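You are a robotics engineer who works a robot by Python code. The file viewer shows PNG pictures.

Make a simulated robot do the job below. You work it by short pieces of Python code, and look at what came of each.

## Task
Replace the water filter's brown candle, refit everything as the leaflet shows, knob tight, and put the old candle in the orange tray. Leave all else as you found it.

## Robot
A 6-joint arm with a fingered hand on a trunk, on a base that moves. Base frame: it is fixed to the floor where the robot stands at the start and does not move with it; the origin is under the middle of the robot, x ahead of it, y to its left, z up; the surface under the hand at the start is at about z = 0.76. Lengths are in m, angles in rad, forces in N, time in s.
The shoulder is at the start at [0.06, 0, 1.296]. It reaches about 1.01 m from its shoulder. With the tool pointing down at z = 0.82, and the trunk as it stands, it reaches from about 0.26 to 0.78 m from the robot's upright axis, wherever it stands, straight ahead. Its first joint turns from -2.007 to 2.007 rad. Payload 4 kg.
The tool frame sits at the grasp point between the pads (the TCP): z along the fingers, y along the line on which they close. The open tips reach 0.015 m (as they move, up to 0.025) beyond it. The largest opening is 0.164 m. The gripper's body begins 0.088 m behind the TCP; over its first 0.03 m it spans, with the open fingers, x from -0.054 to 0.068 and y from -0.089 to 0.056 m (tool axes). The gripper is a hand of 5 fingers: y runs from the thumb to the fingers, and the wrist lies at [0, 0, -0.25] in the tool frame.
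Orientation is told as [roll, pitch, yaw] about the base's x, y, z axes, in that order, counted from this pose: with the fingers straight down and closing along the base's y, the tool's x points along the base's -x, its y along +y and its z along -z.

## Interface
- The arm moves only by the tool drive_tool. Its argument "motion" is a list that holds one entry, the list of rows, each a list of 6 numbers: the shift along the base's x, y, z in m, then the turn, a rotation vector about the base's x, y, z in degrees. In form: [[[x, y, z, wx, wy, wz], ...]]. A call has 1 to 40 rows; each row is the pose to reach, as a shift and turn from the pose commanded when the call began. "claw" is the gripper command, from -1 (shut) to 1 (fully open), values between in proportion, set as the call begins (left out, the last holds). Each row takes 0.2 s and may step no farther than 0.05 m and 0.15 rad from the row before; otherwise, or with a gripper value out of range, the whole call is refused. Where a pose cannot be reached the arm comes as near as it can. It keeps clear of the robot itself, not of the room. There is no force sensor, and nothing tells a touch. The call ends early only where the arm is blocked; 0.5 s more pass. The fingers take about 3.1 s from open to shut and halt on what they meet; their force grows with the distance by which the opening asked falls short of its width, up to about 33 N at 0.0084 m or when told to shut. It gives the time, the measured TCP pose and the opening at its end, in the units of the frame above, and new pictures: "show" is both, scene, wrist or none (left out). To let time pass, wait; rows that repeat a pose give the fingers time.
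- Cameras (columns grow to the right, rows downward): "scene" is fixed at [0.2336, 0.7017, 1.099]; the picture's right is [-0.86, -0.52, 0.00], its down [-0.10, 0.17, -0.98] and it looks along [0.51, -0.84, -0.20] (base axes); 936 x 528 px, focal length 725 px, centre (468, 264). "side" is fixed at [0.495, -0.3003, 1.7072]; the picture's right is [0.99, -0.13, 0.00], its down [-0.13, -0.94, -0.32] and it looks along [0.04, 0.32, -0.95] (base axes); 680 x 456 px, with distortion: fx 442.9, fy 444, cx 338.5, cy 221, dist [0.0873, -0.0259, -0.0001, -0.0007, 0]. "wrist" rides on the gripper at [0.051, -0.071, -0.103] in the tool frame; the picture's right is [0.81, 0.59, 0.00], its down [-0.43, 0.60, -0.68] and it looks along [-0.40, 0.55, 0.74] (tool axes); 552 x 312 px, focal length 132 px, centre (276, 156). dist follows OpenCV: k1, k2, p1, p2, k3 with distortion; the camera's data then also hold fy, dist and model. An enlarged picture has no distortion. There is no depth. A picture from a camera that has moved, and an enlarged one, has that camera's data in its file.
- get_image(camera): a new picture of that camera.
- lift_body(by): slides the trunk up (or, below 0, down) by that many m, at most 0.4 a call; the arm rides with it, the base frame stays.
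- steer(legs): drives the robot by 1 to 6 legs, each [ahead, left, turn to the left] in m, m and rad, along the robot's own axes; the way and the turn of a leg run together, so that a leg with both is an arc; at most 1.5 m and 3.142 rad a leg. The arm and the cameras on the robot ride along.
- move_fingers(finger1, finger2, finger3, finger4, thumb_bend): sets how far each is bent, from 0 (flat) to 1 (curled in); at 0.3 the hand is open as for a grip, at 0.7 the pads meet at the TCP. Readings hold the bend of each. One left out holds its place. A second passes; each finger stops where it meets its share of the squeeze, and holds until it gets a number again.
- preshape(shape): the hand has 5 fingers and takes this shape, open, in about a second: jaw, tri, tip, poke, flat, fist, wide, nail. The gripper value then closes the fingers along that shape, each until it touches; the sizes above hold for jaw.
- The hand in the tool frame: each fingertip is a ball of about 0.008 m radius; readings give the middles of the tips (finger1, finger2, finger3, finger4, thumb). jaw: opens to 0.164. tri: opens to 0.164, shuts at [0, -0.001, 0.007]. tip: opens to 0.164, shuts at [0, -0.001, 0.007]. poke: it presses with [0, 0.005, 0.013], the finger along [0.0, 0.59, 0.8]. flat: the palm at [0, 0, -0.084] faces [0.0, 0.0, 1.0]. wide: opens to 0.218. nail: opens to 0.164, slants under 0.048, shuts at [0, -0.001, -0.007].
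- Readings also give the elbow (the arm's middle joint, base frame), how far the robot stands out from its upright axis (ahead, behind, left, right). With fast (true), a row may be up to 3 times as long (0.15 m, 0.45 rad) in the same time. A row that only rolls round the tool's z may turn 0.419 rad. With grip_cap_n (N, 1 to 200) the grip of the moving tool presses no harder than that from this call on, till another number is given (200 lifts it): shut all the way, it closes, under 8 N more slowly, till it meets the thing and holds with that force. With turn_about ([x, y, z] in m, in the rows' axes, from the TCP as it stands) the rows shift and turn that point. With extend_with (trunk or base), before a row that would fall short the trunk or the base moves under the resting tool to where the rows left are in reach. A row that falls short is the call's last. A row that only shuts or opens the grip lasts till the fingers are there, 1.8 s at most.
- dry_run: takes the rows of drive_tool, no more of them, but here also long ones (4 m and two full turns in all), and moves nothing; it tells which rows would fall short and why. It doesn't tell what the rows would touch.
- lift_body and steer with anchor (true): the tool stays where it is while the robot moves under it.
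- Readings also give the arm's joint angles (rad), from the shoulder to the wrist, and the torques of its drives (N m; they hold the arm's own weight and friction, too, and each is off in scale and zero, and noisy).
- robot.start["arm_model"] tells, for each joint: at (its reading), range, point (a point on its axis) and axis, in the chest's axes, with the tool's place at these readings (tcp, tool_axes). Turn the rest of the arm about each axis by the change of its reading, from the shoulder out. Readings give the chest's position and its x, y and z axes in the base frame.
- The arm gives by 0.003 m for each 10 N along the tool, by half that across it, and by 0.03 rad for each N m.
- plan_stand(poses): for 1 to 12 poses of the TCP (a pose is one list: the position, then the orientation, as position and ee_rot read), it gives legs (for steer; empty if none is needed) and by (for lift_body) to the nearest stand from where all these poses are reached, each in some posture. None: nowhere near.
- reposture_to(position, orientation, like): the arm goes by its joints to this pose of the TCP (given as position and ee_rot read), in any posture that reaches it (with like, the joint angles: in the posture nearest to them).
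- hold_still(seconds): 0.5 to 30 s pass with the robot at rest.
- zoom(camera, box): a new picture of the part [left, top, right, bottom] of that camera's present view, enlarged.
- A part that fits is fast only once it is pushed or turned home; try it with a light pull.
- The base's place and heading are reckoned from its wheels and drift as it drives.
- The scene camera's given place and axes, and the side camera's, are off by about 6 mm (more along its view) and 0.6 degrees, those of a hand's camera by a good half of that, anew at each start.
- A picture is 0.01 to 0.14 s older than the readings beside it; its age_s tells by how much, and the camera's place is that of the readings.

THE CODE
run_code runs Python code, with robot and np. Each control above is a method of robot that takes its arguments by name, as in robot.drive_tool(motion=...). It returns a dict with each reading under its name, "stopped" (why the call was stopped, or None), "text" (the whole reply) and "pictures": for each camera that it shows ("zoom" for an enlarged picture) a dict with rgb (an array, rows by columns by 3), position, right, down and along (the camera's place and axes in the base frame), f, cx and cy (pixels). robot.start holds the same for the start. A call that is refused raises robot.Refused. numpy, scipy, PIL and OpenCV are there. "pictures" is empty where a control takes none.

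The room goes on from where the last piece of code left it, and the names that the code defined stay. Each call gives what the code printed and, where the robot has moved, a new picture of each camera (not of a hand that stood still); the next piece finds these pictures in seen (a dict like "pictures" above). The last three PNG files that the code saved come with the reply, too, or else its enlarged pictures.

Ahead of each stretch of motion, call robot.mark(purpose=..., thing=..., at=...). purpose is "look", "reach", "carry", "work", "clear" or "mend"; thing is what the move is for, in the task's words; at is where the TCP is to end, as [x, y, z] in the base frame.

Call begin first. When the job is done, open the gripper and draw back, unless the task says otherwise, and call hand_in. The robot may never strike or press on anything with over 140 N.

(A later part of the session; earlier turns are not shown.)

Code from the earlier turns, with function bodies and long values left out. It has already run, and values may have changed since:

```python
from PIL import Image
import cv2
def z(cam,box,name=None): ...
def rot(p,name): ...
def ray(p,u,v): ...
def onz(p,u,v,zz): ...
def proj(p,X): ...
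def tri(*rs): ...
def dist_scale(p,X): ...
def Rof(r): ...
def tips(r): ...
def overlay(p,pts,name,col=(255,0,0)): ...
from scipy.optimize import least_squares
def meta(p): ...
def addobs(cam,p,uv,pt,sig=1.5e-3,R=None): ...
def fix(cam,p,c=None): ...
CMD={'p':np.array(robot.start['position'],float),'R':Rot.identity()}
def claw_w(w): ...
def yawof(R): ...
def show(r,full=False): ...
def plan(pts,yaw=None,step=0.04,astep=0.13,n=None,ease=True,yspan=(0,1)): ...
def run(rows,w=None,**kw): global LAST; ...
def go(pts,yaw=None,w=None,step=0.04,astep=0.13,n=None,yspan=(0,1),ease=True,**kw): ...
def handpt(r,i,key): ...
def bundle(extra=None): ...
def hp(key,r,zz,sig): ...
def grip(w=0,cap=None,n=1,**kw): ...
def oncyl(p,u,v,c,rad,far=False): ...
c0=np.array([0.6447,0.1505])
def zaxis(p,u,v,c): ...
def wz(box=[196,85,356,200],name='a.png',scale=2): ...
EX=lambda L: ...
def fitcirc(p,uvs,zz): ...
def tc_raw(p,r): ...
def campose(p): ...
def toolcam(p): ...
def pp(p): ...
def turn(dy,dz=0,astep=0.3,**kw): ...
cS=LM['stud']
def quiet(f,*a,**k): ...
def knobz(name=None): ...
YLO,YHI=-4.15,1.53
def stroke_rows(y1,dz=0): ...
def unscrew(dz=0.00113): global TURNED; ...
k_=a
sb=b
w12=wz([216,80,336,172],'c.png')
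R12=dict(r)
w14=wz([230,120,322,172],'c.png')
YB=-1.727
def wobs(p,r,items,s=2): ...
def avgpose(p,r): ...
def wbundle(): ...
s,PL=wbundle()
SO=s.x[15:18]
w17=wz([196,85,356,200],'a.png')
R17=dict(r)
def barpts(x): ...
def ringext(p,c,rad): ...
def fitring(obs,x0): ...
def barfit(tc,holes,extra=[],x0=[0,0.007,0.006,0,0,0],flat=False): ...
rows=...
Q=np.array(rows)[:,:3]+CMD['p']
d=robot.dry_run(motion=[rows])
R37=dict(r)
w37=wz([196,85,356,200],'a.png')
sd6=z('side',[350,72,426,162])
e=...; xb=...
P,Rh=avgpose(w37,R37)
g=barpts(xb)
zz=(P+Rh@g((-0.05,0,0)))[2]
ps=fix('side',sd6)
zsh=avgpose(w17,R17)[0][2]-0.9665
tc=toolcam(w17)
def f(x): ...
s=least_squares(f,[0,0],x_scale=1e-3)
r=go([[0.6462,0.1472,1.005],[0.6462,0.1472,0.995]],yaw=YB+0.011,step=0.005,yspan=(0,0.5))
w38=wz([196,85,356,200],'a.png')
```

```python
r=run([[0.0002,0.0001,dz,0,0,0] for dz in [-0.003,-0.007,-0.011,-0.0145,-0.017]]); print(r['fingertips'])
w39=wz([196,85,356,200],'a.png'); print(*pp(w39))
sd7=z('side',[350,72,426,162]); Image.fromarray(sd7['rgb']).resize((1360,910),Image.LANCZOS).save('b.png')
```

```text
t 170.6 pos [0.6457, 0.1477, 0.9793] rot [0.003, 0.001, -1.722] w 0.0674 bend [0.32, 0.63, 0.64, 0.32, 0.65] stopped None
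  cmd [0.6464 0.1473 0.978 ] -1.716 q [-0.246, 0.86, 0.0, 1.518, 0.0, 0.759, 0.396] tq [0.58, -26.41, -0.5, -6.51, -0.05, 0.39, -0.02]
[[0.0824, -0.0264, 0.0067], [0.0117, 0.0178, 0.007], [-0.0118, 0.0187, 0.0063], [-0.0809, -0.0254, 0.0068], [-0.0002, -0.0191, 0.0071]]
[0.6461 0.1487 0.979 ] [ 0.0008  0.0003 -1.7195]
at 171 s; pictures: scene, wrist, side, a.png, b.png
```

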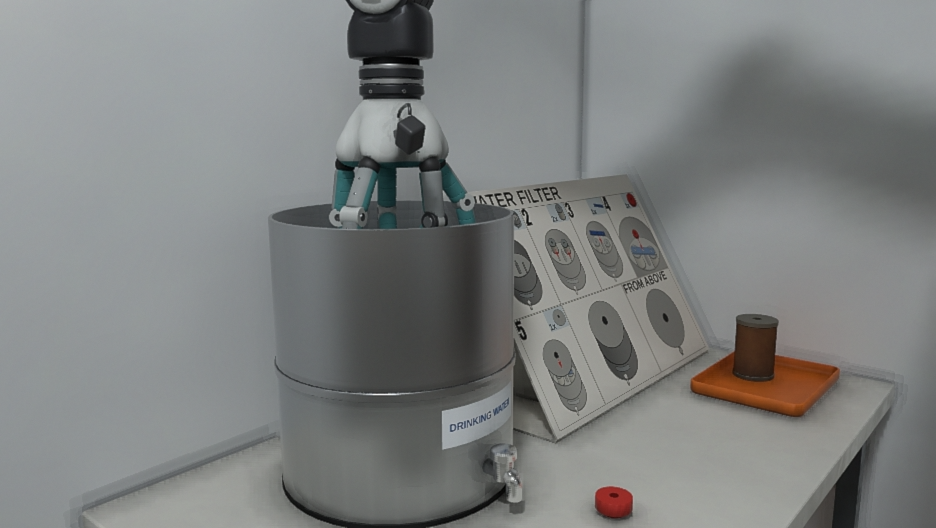

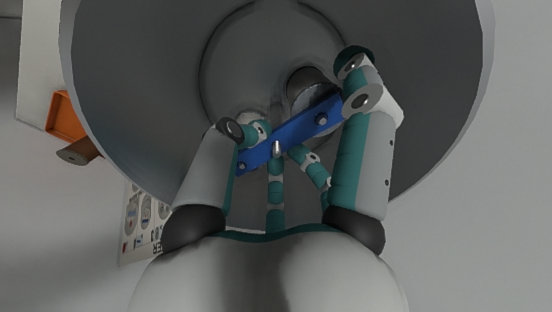

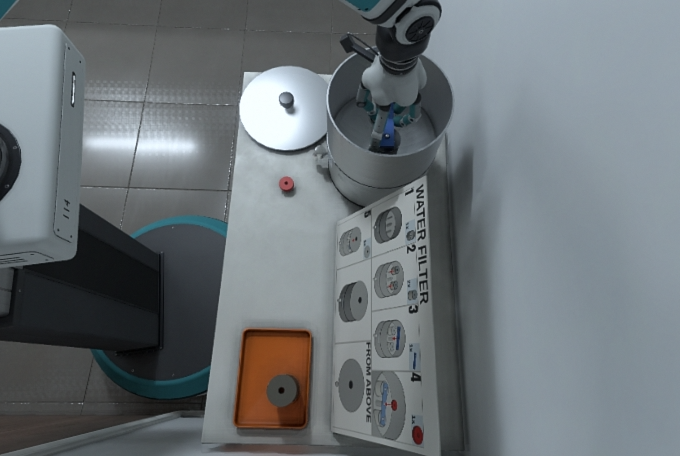

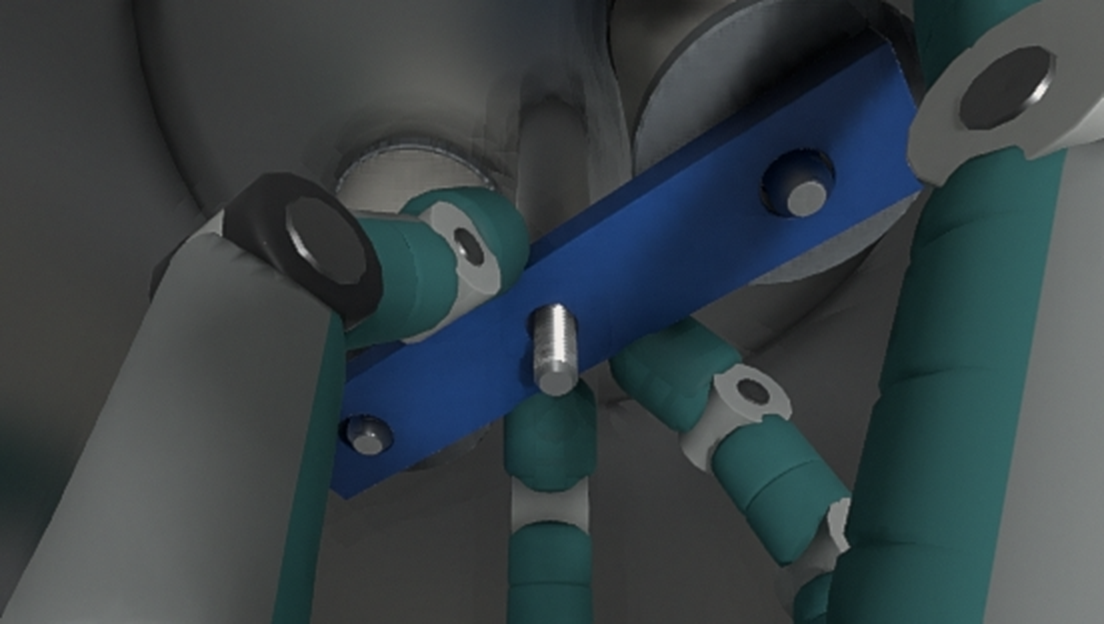

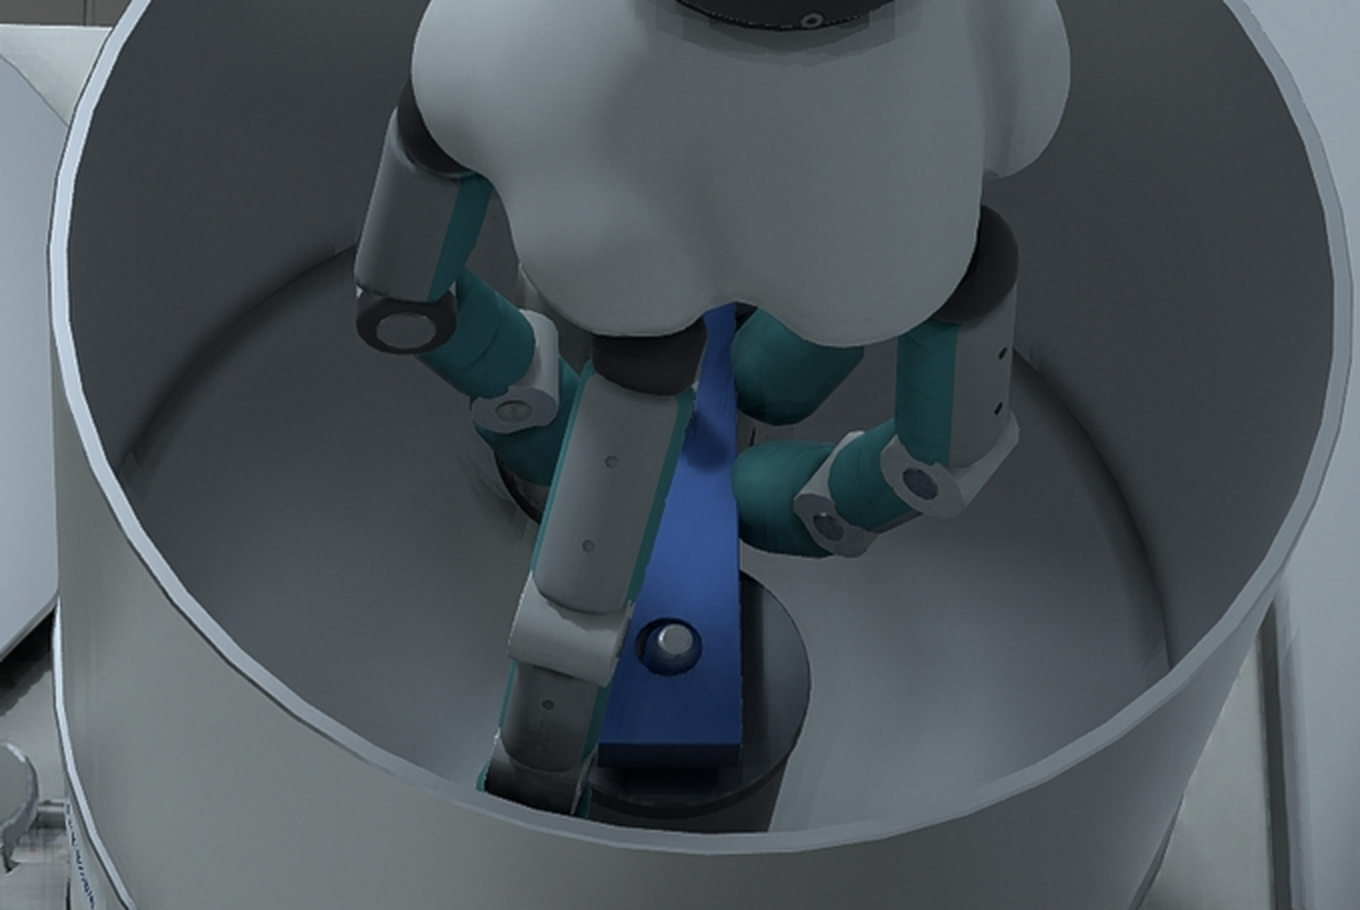

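```python
robot.mark(purpose='clear',thing='blue bar',at=[0.6464,0.1473,1.06])
r=robot.preshape(shape='jaw'); LAST=r; show(r); print(r['fingertips'])
robot.mark(purpose='reach',thing='red knob',at=[0.43,0.12,0.776])
rows=plan([[0.6464,0.1473,1.04],[0.615,0.144,1.08],[0.50,0.13,1.075],[0.44,0.121,0.98],[0.43,0.12,0.80]],yaw=0.0,astep=0.14,yspan=(0.15,0.85),step=0.036)
Q=np.array(rows)[:,:3]+CMD['p']; print(np.c_[Q,np.linalg.norm(Q[:,:2]-c0,axis=1),np.array(rows)[:,5]])
d=robot.dry_run(motion=[rows]); assert 'every row' in d['text']
w40=wz([196,85,356,200],'a.png')
```

```text
t 171.5 pos [0.6446, 0.1471, 0.9806] rot [0.003, 0.001, -1.722] w 0.1587 bend [0.3, 0.31, 0.31, 0.3, 0.31] stopped None
  cmd [0.6464 0.1473 0.978 ] -1.716 q [-0.246, 0.86, 0.0, 1.52, 0.0, 0.757, 0.396] tq [0.96, -25.74, -0.26, -7.18, -0.12, 0.27, 0.0]
[[0.0844, -0.0278, 0.0071], [0.0523, 0.0715, 0.0075], [-0.0521, 0.0724, 0.0072], [-0.0862, -0.0275, 0.0053], [-0.0005, -0.0904, 0.0069]]
[[ 0.6464  0.1473  0.9938  0.0036  0.    ]
 [ 0.6464  0.1473  1.0114  0.0036  0.    ]
 [ 0.6464  0.1473  1.0302  0.0036  0.    ]
 [ 0.6442  0.1471  1.0504  0.0035  0.    ]
 [ 0.6286  0.1455  1.073   0.0169  4.7988]
 [ 0.6085  0.1433  1.08    0.0369 11.5394]
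 [ 0.5829  0.1403  1.0795  0.0627 18.6361]
 [ 0.5523  0.1367  1.0785  0.0934 26.0177]
 [ 0.522   0.1329  1.0769  0.124  33.613 ]
 [ 0.4979  0.1297  1.0746  0.1483 41.3508]
 [ 0.4776  0.1267  1.0609  0.1688 49.1598]
 [ 0.459   0.1239  1.0343  0.1876 56.9688]
 [ 0.4454  0.1218  1.0031  0.2013 64.7066]
 [ 0.4394  0.1209  0.9752  0.2074 72.3019]
 [ 0.4368  0.1207  0.9498  0.21   79.6835]
 [ 0.4346  0.1205  0.9246  0.2122 86.7802]
 [ 0.4329  0.1203  0.9001  0.2139 93.5207]
 [ 0.4317  0.1202  0.8766  0.2152 98.3196]
 [ 0.4308  0.1201  0.8544  0.216  98.3196]
 [ 0.4303  0.12    0.834   0.2165 98.3196]
 [ 0.4301  0.12    0.8157  0.2168 98.3196]
 [ 0.43    0.12    0.8     0.2169 98.3196]]
at 171 s; pictures: scene, wrist, side, a.png
```

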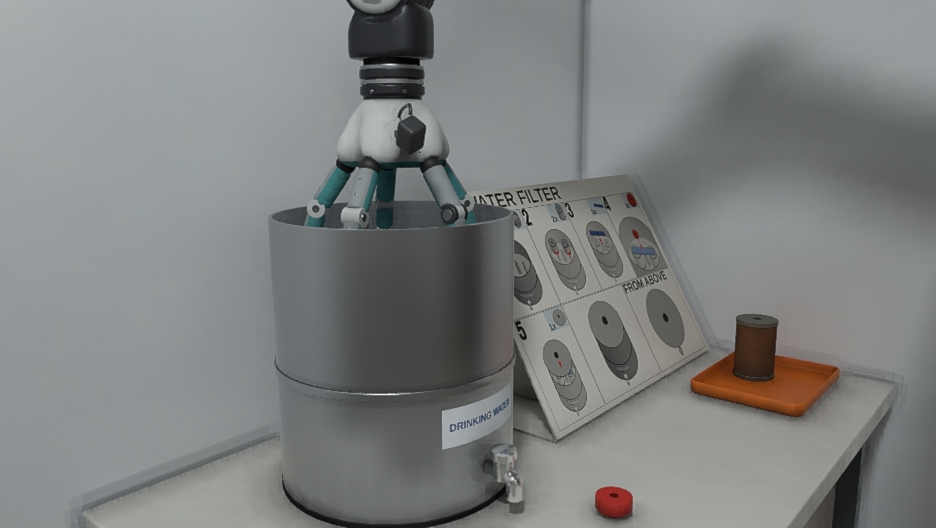

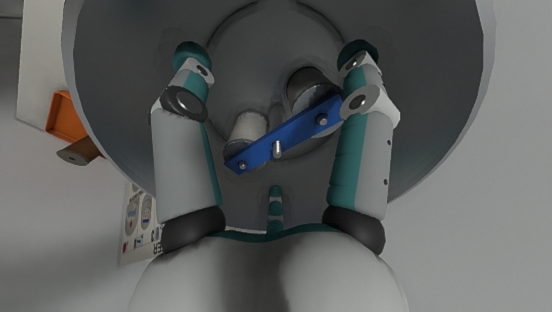

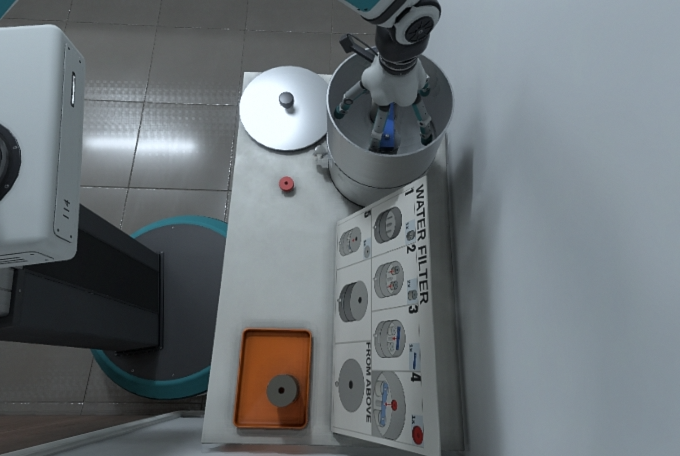

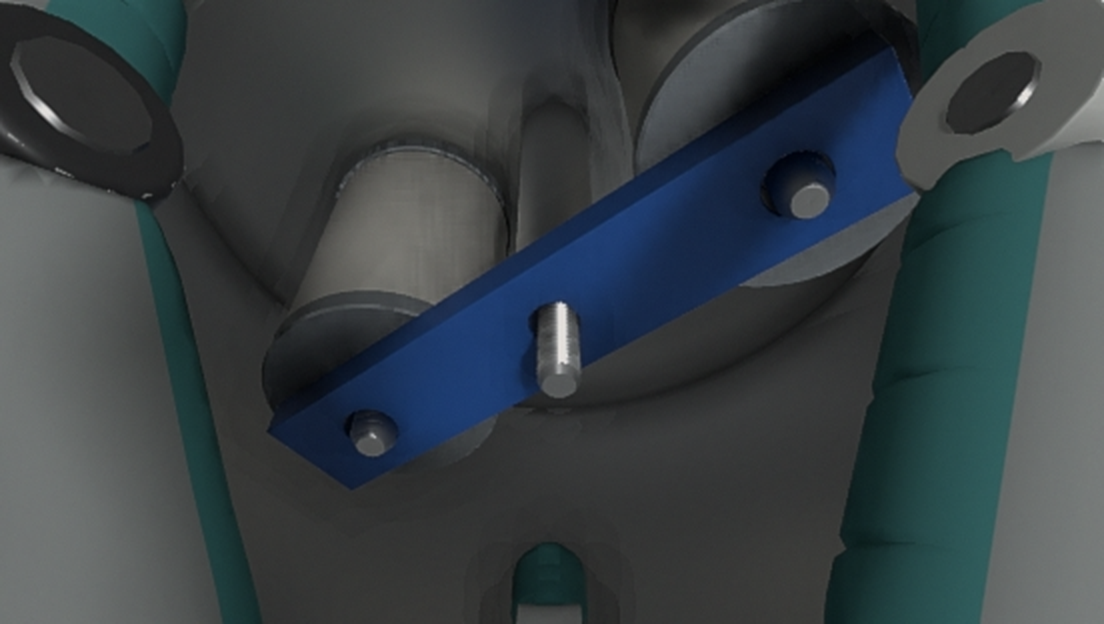

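```python
r=run(rows,w=0.05,grip_cap_n=20); R41=dict(r)
w41=wz([230,108,322,160],'a.png'); print(*pp(w41))
B4=z('side',[350,72,426,162]); Image.fromarray(B4['rgb']).resize((1360,910),Image.LANCZOS).save('b.png')
```

```text
t 176.5 pos [0.4276, 0.1208, 0.8017] rot [-0.002, -0.003, -0.003] w 0.0487 bend [0.58, 0.58, 0.58, 0.58, 0.58] stopped None
  cmd [0.43 0.12 0.8 ] 0.0 q [-0.316, 1.005, 0.0, 2.07, -0.017, 0.063, -1.237] tq [1.2, -21.19, -0.33, -1.22, -0.04, 0.21, -0.03]
[0.4292 0.1195 0.8003] [-0.0009 -0.0026 -0.0027]
at 177 s; pictures: scene, wrist, side, a.png, b.png
```

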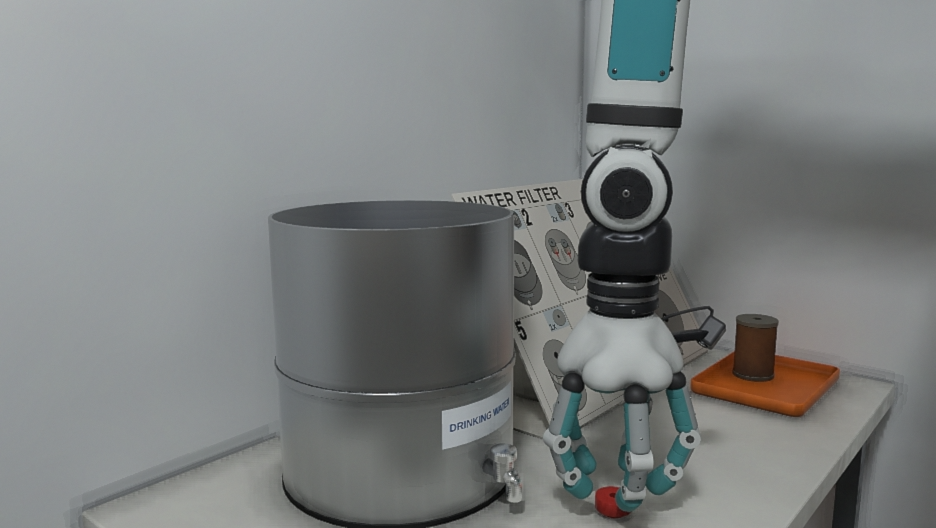

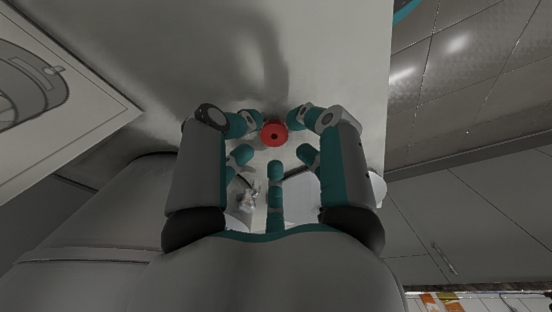

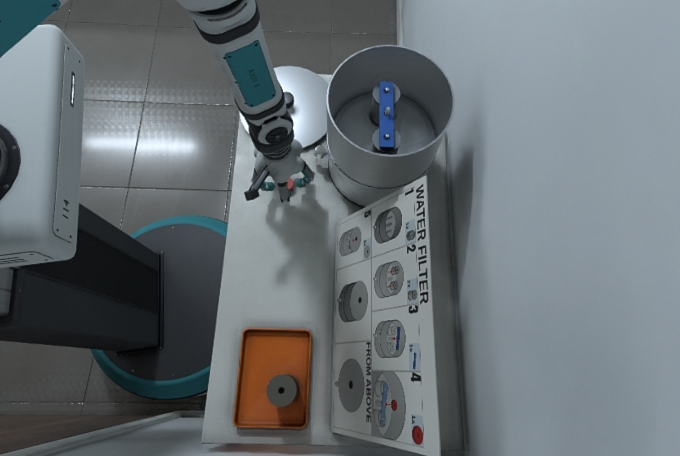

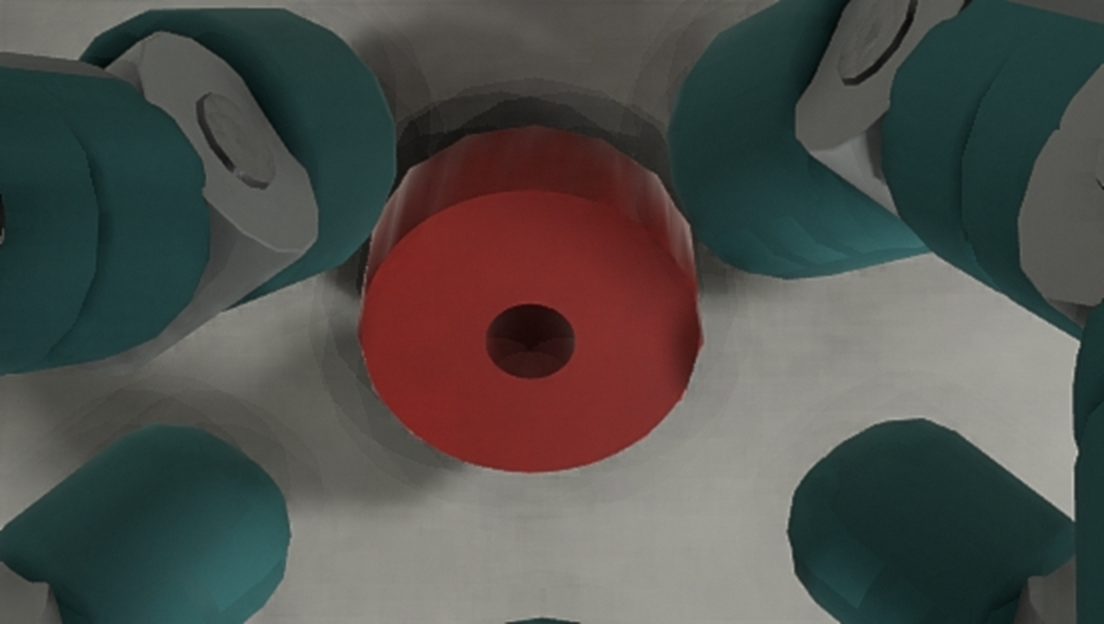

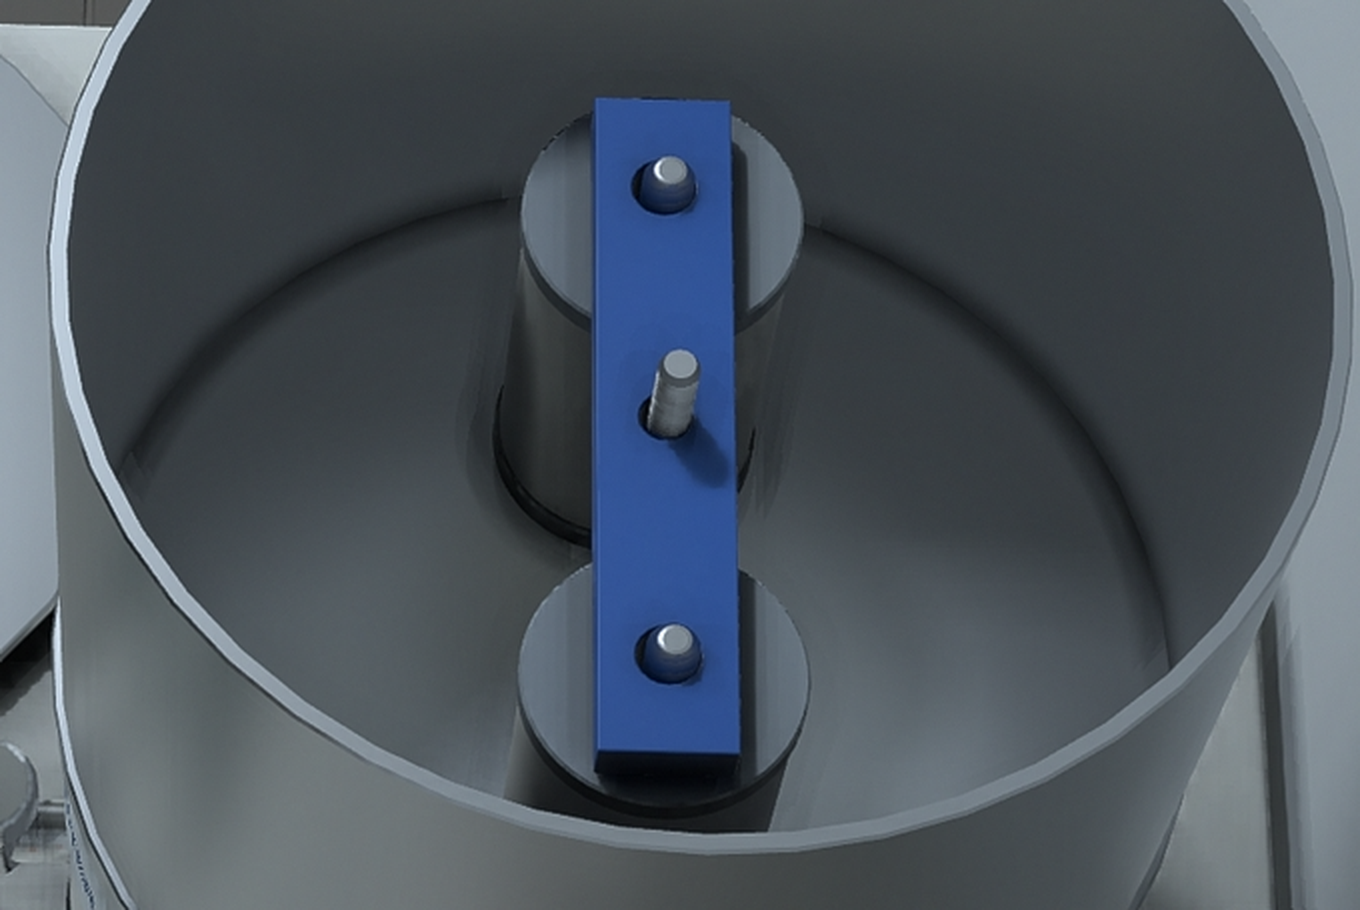

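```python
P,Rh=avgpose(w41,R41); X=onz(toolcam(w41),530.5/2,341/2,P[2]-0.777); print(X,Rh@X, 'earlier',onz(toolcam(w14),539.5/2,354.5/2,-0.002))
sh=(Rh@X)[:2]
r=go([[0.43+sh[0],0.12+sh[1],0.7757]],step=0.009)
w42=wz([230,120,322,172],'a.png')
r=grip(0,20); print(r['fingertips'])
w43=wz([230,120,322,172],'b.png'); print(*pp(w43))
```

```text
[-0.0015  0.0006  0.024 ] [ 0.0016  0.0006 -0.024 ] earlier [ 0.0002 -0.0002 -0.002 ]
t 177.5 pos [0.4302, 0.121, 0.7759] rot [-0.002, -0.003, -0.003] w 0.0487 bend [0.58, 0.58, 0.58, 0.58, 0.58] stopped None
  cmd [0.4316 0.1206 0.7757] 0.0 q [-0.316, 1.077, 0.0, 2.016, -0.023, 0.045, -1.23] tq [0.63, -22.07, -0.34, -0.96, -0.19, 0.24, -0.02]
t 178.8 pos [0.4299, 0.1209, 0.7759] rot [-0.002, -0.003, -0.003] w 0.0288 bend [0.63, 0.64, 0.64, 0.64, 0.63] stopped None
  cmd [0.4316 0.1206 0.7757] 0.0 q [-0.316, 1.075, 0.0, 2.018, -0.023, 0.045, -1.23] tq [0.87, -21.71, -0.27, -1.11, -0.23, 0.19, 0.05]
[[0.0208, -0.0076, 0.0062], [0.013, 0.0179, 0.0058], [-0.0135, 0.0177, 0.0063], [-0.0205, -0.0072, 0.0066], [0.0001, -0.0221, 0.0058]]
[0.4315 0.1207 0.7762] [-0.0007  0.0004 -0.0037]
at 179 s; pictures: scene, wrist, side, a.png, b.png
```

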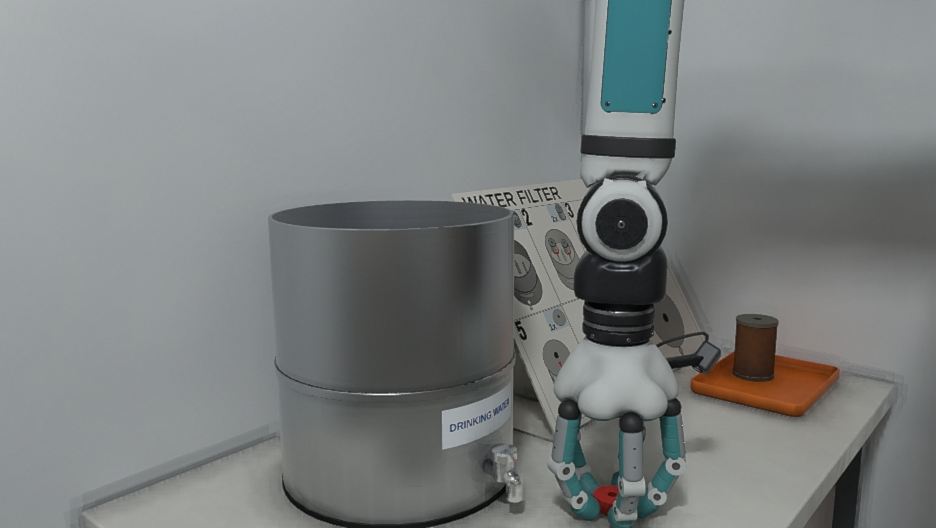

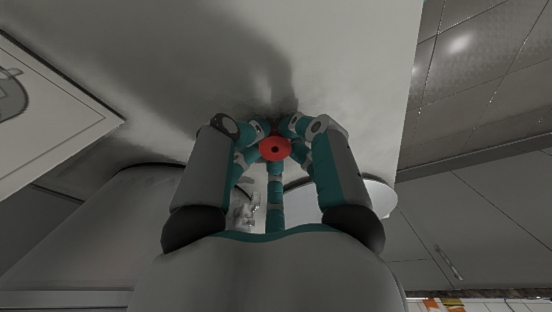

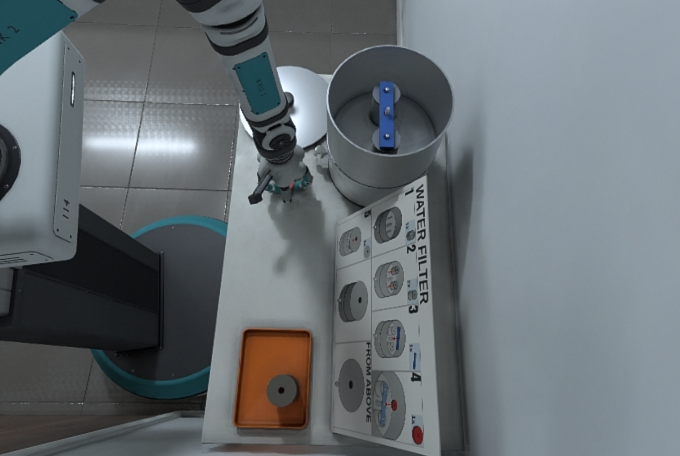

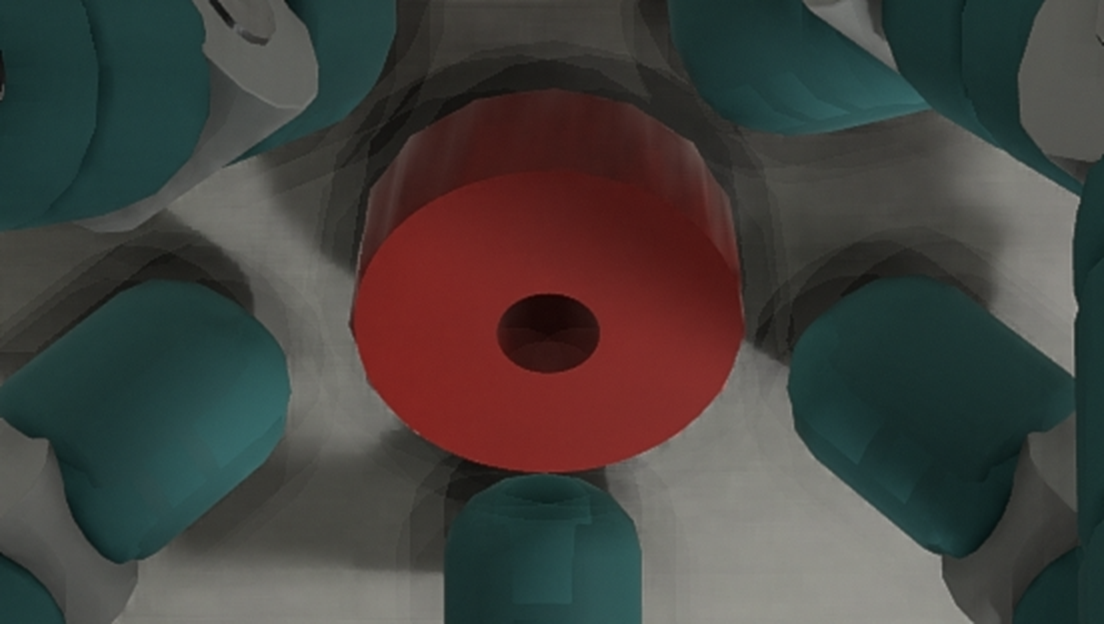

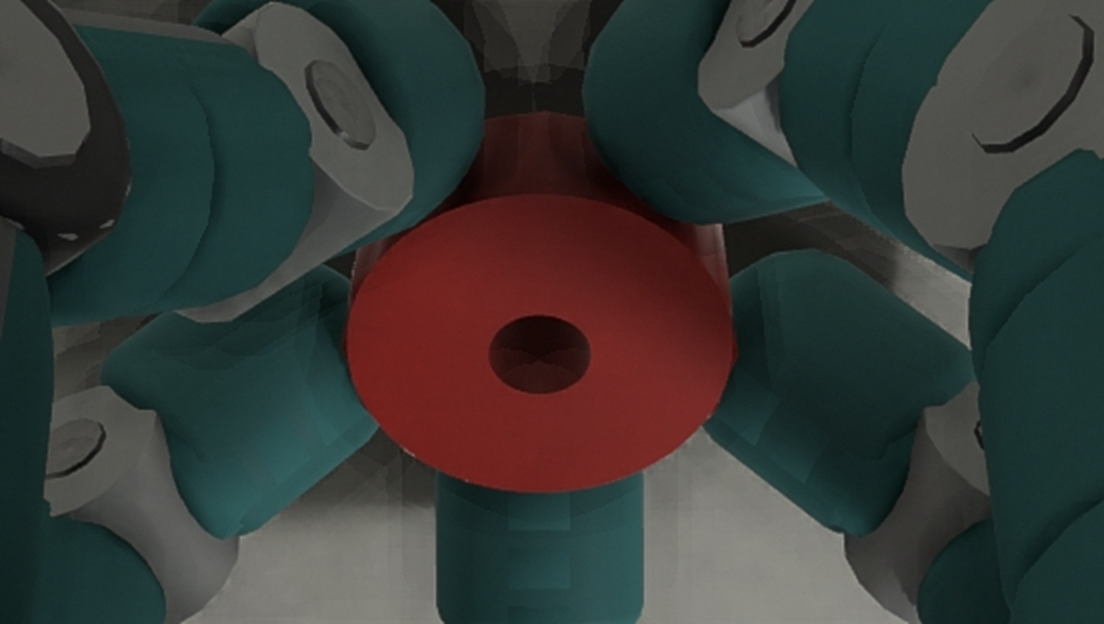

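```python
robot.mark(purpose='carry',thing='red knob',at=[0.6463,0.1495,0.995])
rows=plan([[0.4316,0.1206,0.83],[0.445,0.122,0.99],[0.51,0.131,1.078],[0.62,0.146,1.082],[0.6463,0.1495,1.06],[0.6463,0.1495,1.036]],yaw=YHI,astep=0.14,yspan=(0.3,0.9),step=0.04)
Q=np.array(rows)[:,:3]+CMD['p']; print(np.c_[Q,np.linalg.norm(Q[:,:2]-c0,axis=1),np.array(rows)[:,5]][::2])
d=robot.dry_run(motion=[rows]); assert 'every row' in d['text']
r=run(rows); R44=dict(r)
w44=wz([230,110,322,162],'a.png'); print(*pp(w44))
print('knob by side',knobz('b.png'))
sk2=z('scene',[340,150,445,235],'c.png')
```

```text
[[ 0.4316  0.1206  0.7888  0.2152  0.    ]
 [ 0.4316  0.1206  0.8215  0.2152  0.    ]
 [ 0.4322  0.1207  0.8623  0.2146  0.    ]
 [ 0.435   0.1209  0.9097  0.2118  0.    ]
 [ 0.4403  0.1215  0.9595  0.2064  9.9356]
 [ 0.4502  0.1227  1.0084  0.1965 25.3314]
 [ 0.4812  0.127   1.06    0.1652 40.8568]
 [ 0.5206  0.1325  1.0789  0.1254 55.9932]
 [ 0.5697  0.1392  1.0812  0.0759 70.2218]
 [ 0.6142  0.1452  1.082   0.031  83.0238]
 [ 0.6455  0.1494  1.0636  0.0014 87.6625]
 [ 0.6463  0.1495  1.036   0.0019 87.6625]]
t 183.9 pos [0.6457, 0.1489, 1.0364] rot [0.005, 0.0, 1.53] w 0.0291 bend [0.64, 0.64, 0.64, 0.64, 0.63] stopped None
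  cmd [0.6463 0.1495 1.036 ] 1.53 q [-0.25, 0.761, 0.0, 1.529, 0.002, 0.853, -2.854] tq [0.25, -24.79, -0.26, -7.47, -0.16, 0.2, 0.05]
[0.645  0.1497 1.0352] [0.0041 0.     1.5296]
knob by side (array([0.6454, 0.1497, 1.0369]), array([68.2, 79.4]))
at 184 s; pictures: scene, wrist, side, a.png, b.png, c.png
```

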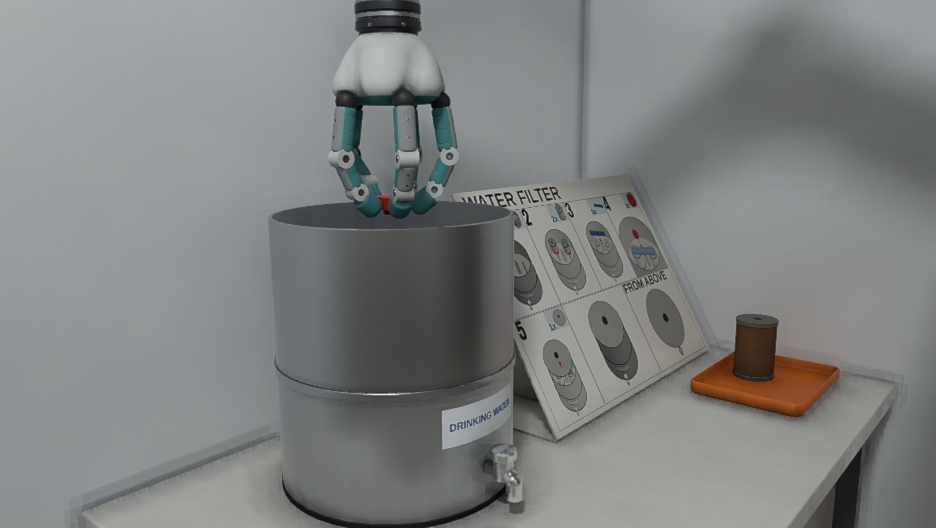

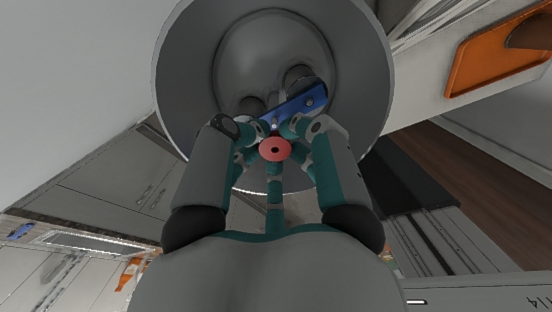

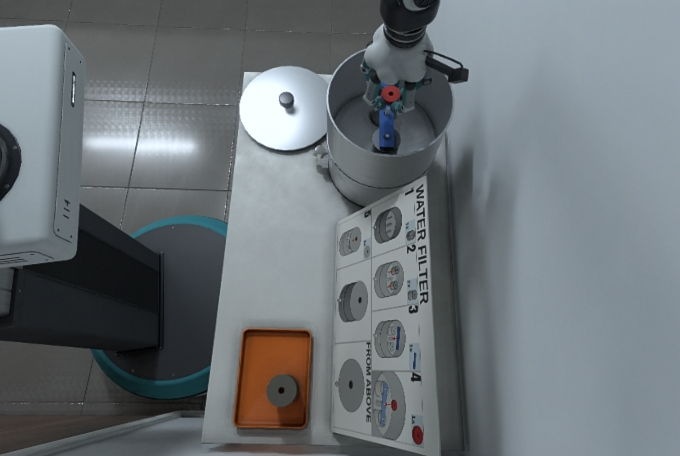

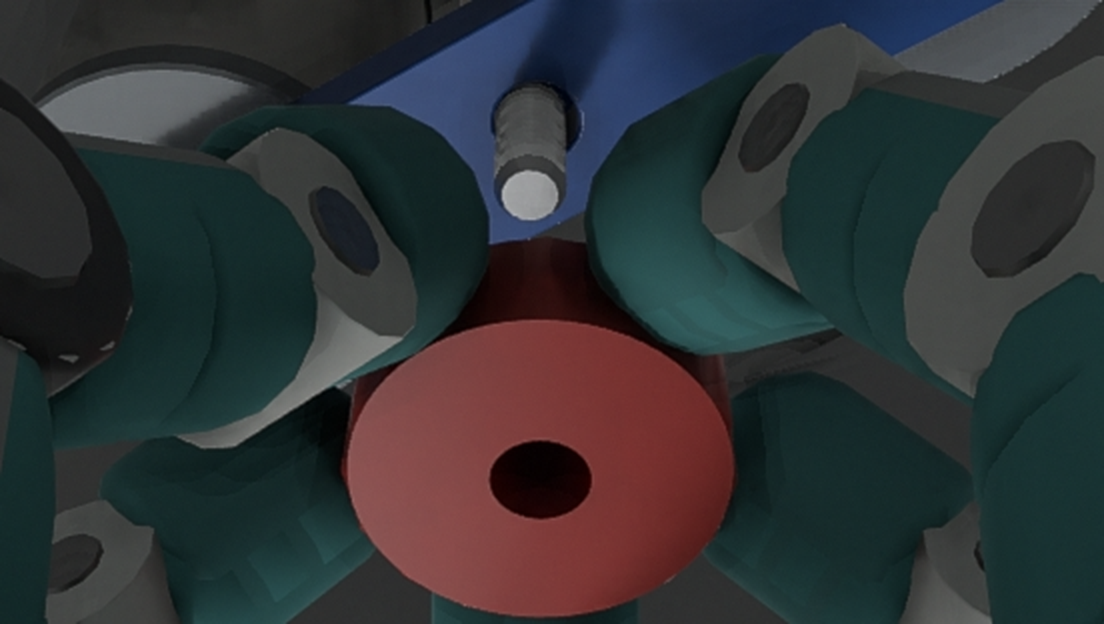

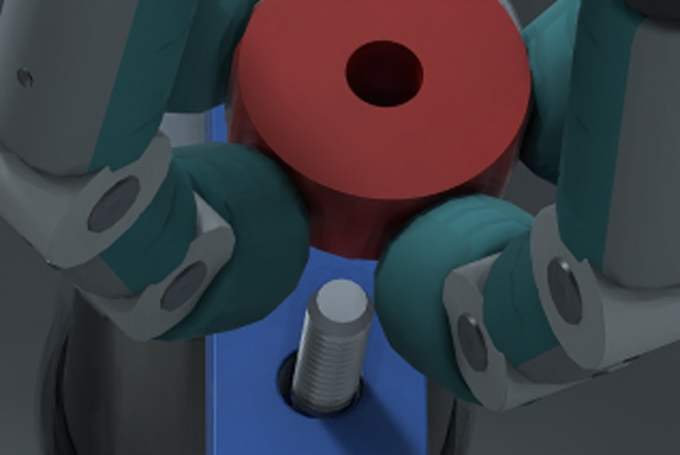

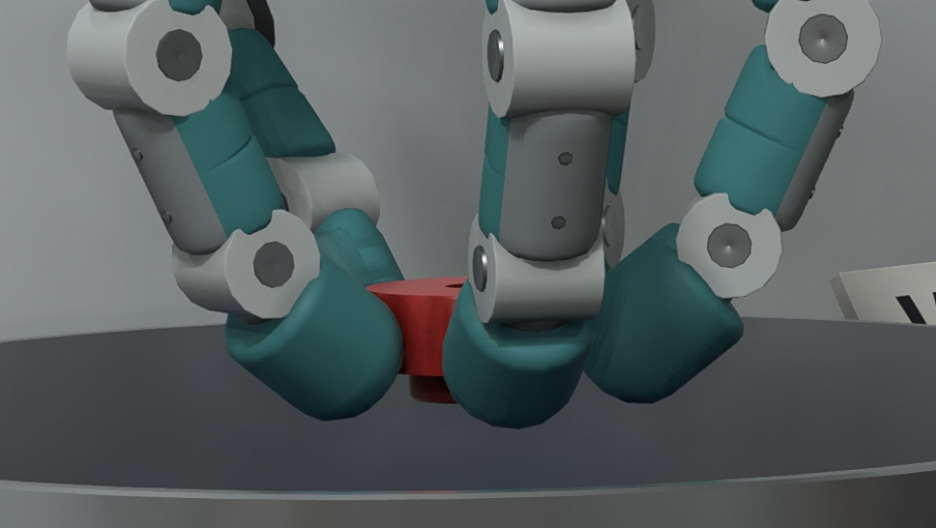

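```python
P,Rh=avgpose(w44,R44); tc=toolcam(w44)
Xs=onz(tc,530/2,195/2,P[2]-0.9913); Xk=onz(tc,540.5/2,479/2,-0.0018); print(Xs,Xk,'world shift',Rh@(Xs-Xk))
P2,Rh2=avgpose(w12,R12); tc2=toolcam(w12); Xs2=onz(tc2,546/2,273/2,P2[2]-0.9913); Xk2=onz(tc2,546/2,474/2,-0.003); print('ref',Xs2,Xk2,Rh2@(Xs2-Xk2))
pS=z('side',[368,90,408,117])
print('tri',tri(ray(fix('side',pS),384.5,73.5),ray(fix('scene',sk2),470,286)))
print('tri ref',tri(ray(fix('side',sb),355.5,75),ray(fix('scene',k_),452,280)))
```

```text
[-0.0007 -0.0007  0.0445] [-0.0001  0.0004 -0.0018] world shift [ 0.001   0.0005 -0.0463]
ref [-0.0012  0.002   0.0654] [ 0.0006 -0.0004 -0.003 ] [-0.0021  0.0017 -0.0684]
tri (array([0.6455, 0.1498, 1.0365]), [4.789602652063822e-05, 4.789602652090411e-05])
tri ref (array([0.6475, 0.1503, 1.0559]), [0.0003462319156637611, 0.0003462319156638669])
at 184 s; pictures: 258_zoom.png
```

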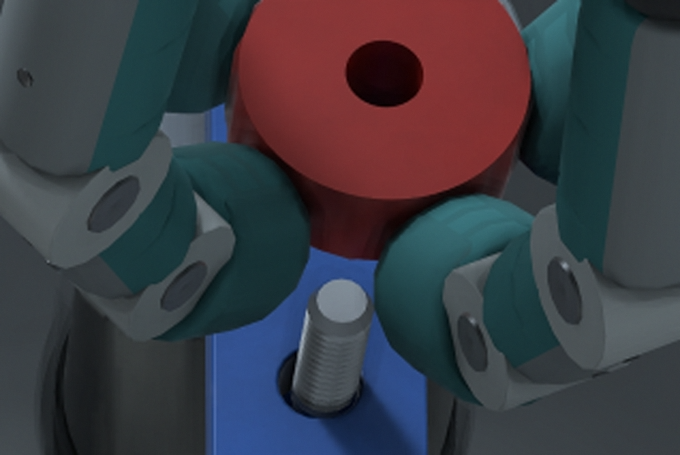

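```python
def knobray():
    p=z('side',[368,90,408,117]); im=p['rgb'].astype(int)
    red=((im[...,0]>im[...,1]*1.7)&(im[...,0]>95)).astype(np.uint8)
    red=cv2.morphologyEx(red,cv2.MORPH_OPEN,np.ones((3,3),np.uint8))
    cs,h=cv2.findContours(red,cv2.RETR_CCOMP,cv2.CHAIN_APPROX_NONE)
    c=max([c for c,hh in zip(cs,h[0]) if hh[3]>=0 and len(c)>60],key=cv2.contourArea); (u,v),ax,_=cv2.fitEllipse(c)
    return fix('side',p),u,v
r=go([[0.6466,0.1496,1.009]],step=0.008); R45=dict(r)
p,u,v=knobray(); w45=wz([230,110,322,162],'a.png'); P,Rh=avgpose(w45,R45)
print(P,onz(p,u,v,P[2]+0.001),zaxis(p,u,v,cS)); Image.fromarray(p['rgb']).save('b.png')
```

```text
t 185.1 pos [0.6455, 0.1504, 1.0099] rot [0.005, 0.0, 1.53] w 0.0291 bend [0.64, 0.64, 0.64, 0.64, 0.63] stopped None
  cmd [0.6466 0.1496 1.009 ] 1.53 q [-0.25, 0.812, 0.0, 1.52, 0.002, 0.812, -2.854] tq [0.54, -26.74, -0.19, -7.27, -0.16, 0.12, 0.02]
[0.6458 0.1501 1.0095] [0.6458 0.1494 1.0105] [0.6458 0.1495 1.0103]
at 185 s; pictures: scene, wrist, side, a.png, b.png
```

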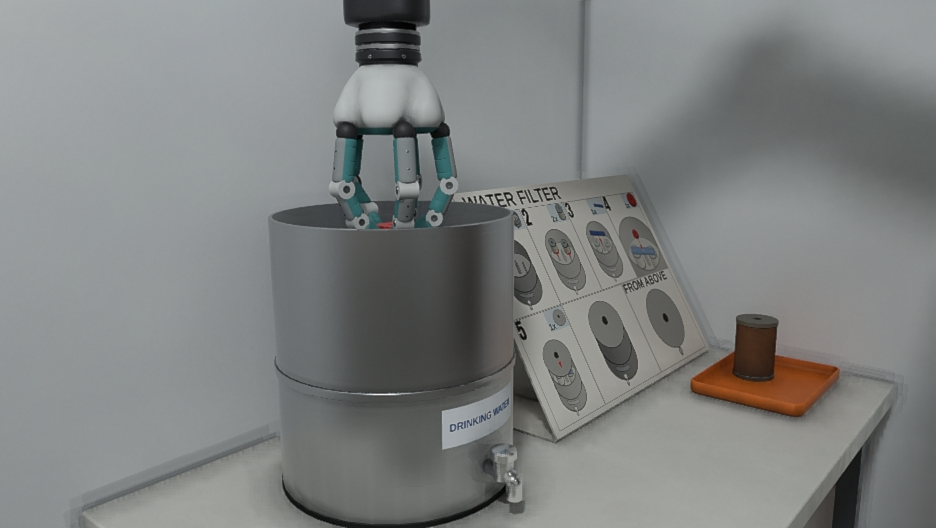

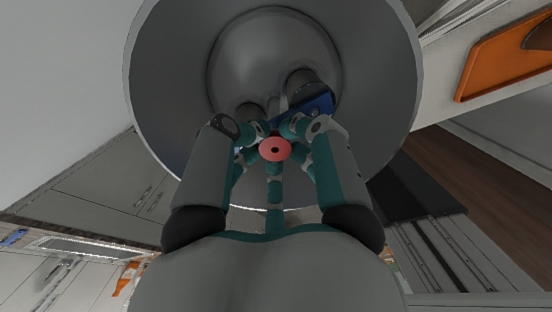

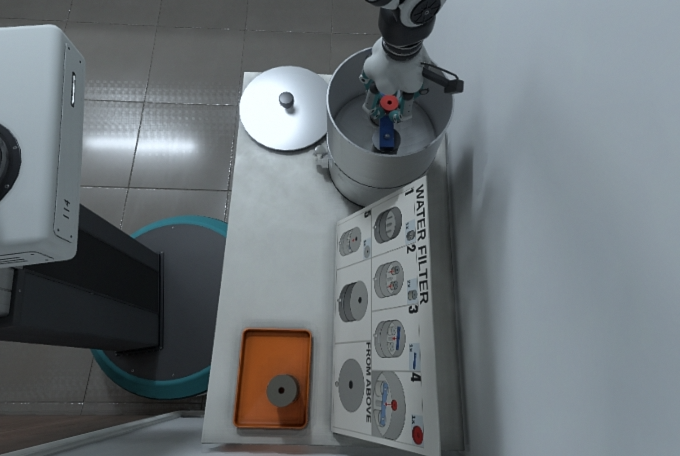

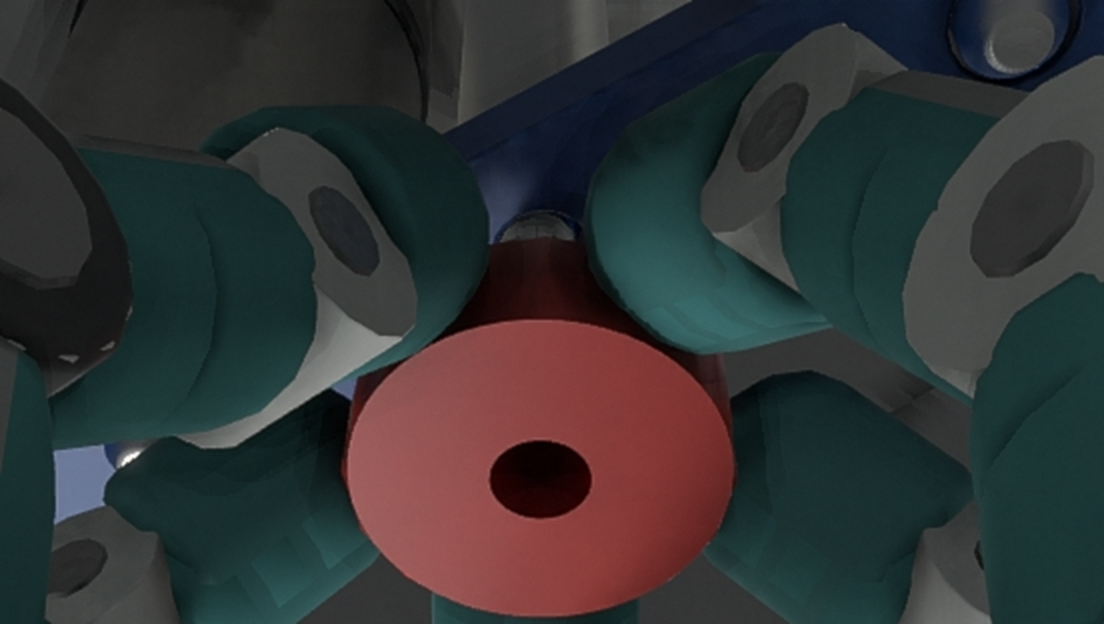

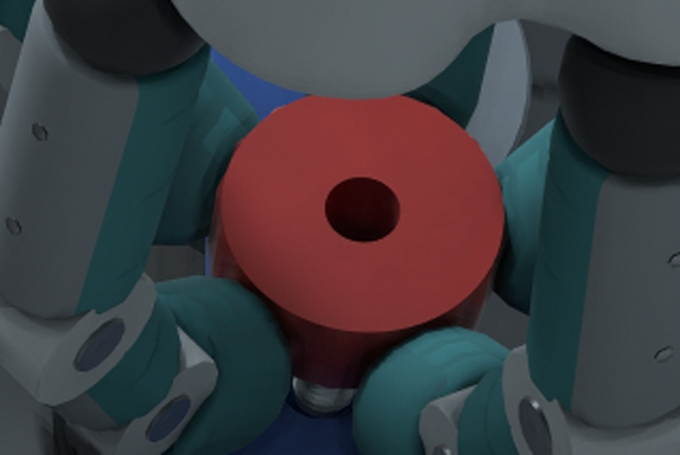

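```python
r=run([[-0.0001,0,dz,0,0,0] for dz in [-0.002,-0.005,-0.008,-0.011,-0.0135,-0.0155]])
print(knobz('b.png')); w46=wz([230,120,322,172],'a.png')
```

```text
t 186.5 pos [0.6452, 0.151, 0.9942] rot [0.003, 0.0, 1.53] w 0.0292 bend [0.64, 0.64, 0.64, 0.64, 0.63] stopped None
  cmd [0.6465 0.1496 0.9935] 1.53 q [-0.25, 0.838, 0.0, 1.517, 0.002, 0.787, -2.852] tq [1.08, -24.75, -0.27, -5.84, -0.23, 0.47, -0.03]
(array([0.6455, 0.1496, 0.9963]), array([65.8, 75.5]))
at 187 s; pictures: scene, wrist, side, b.png, a.png
```

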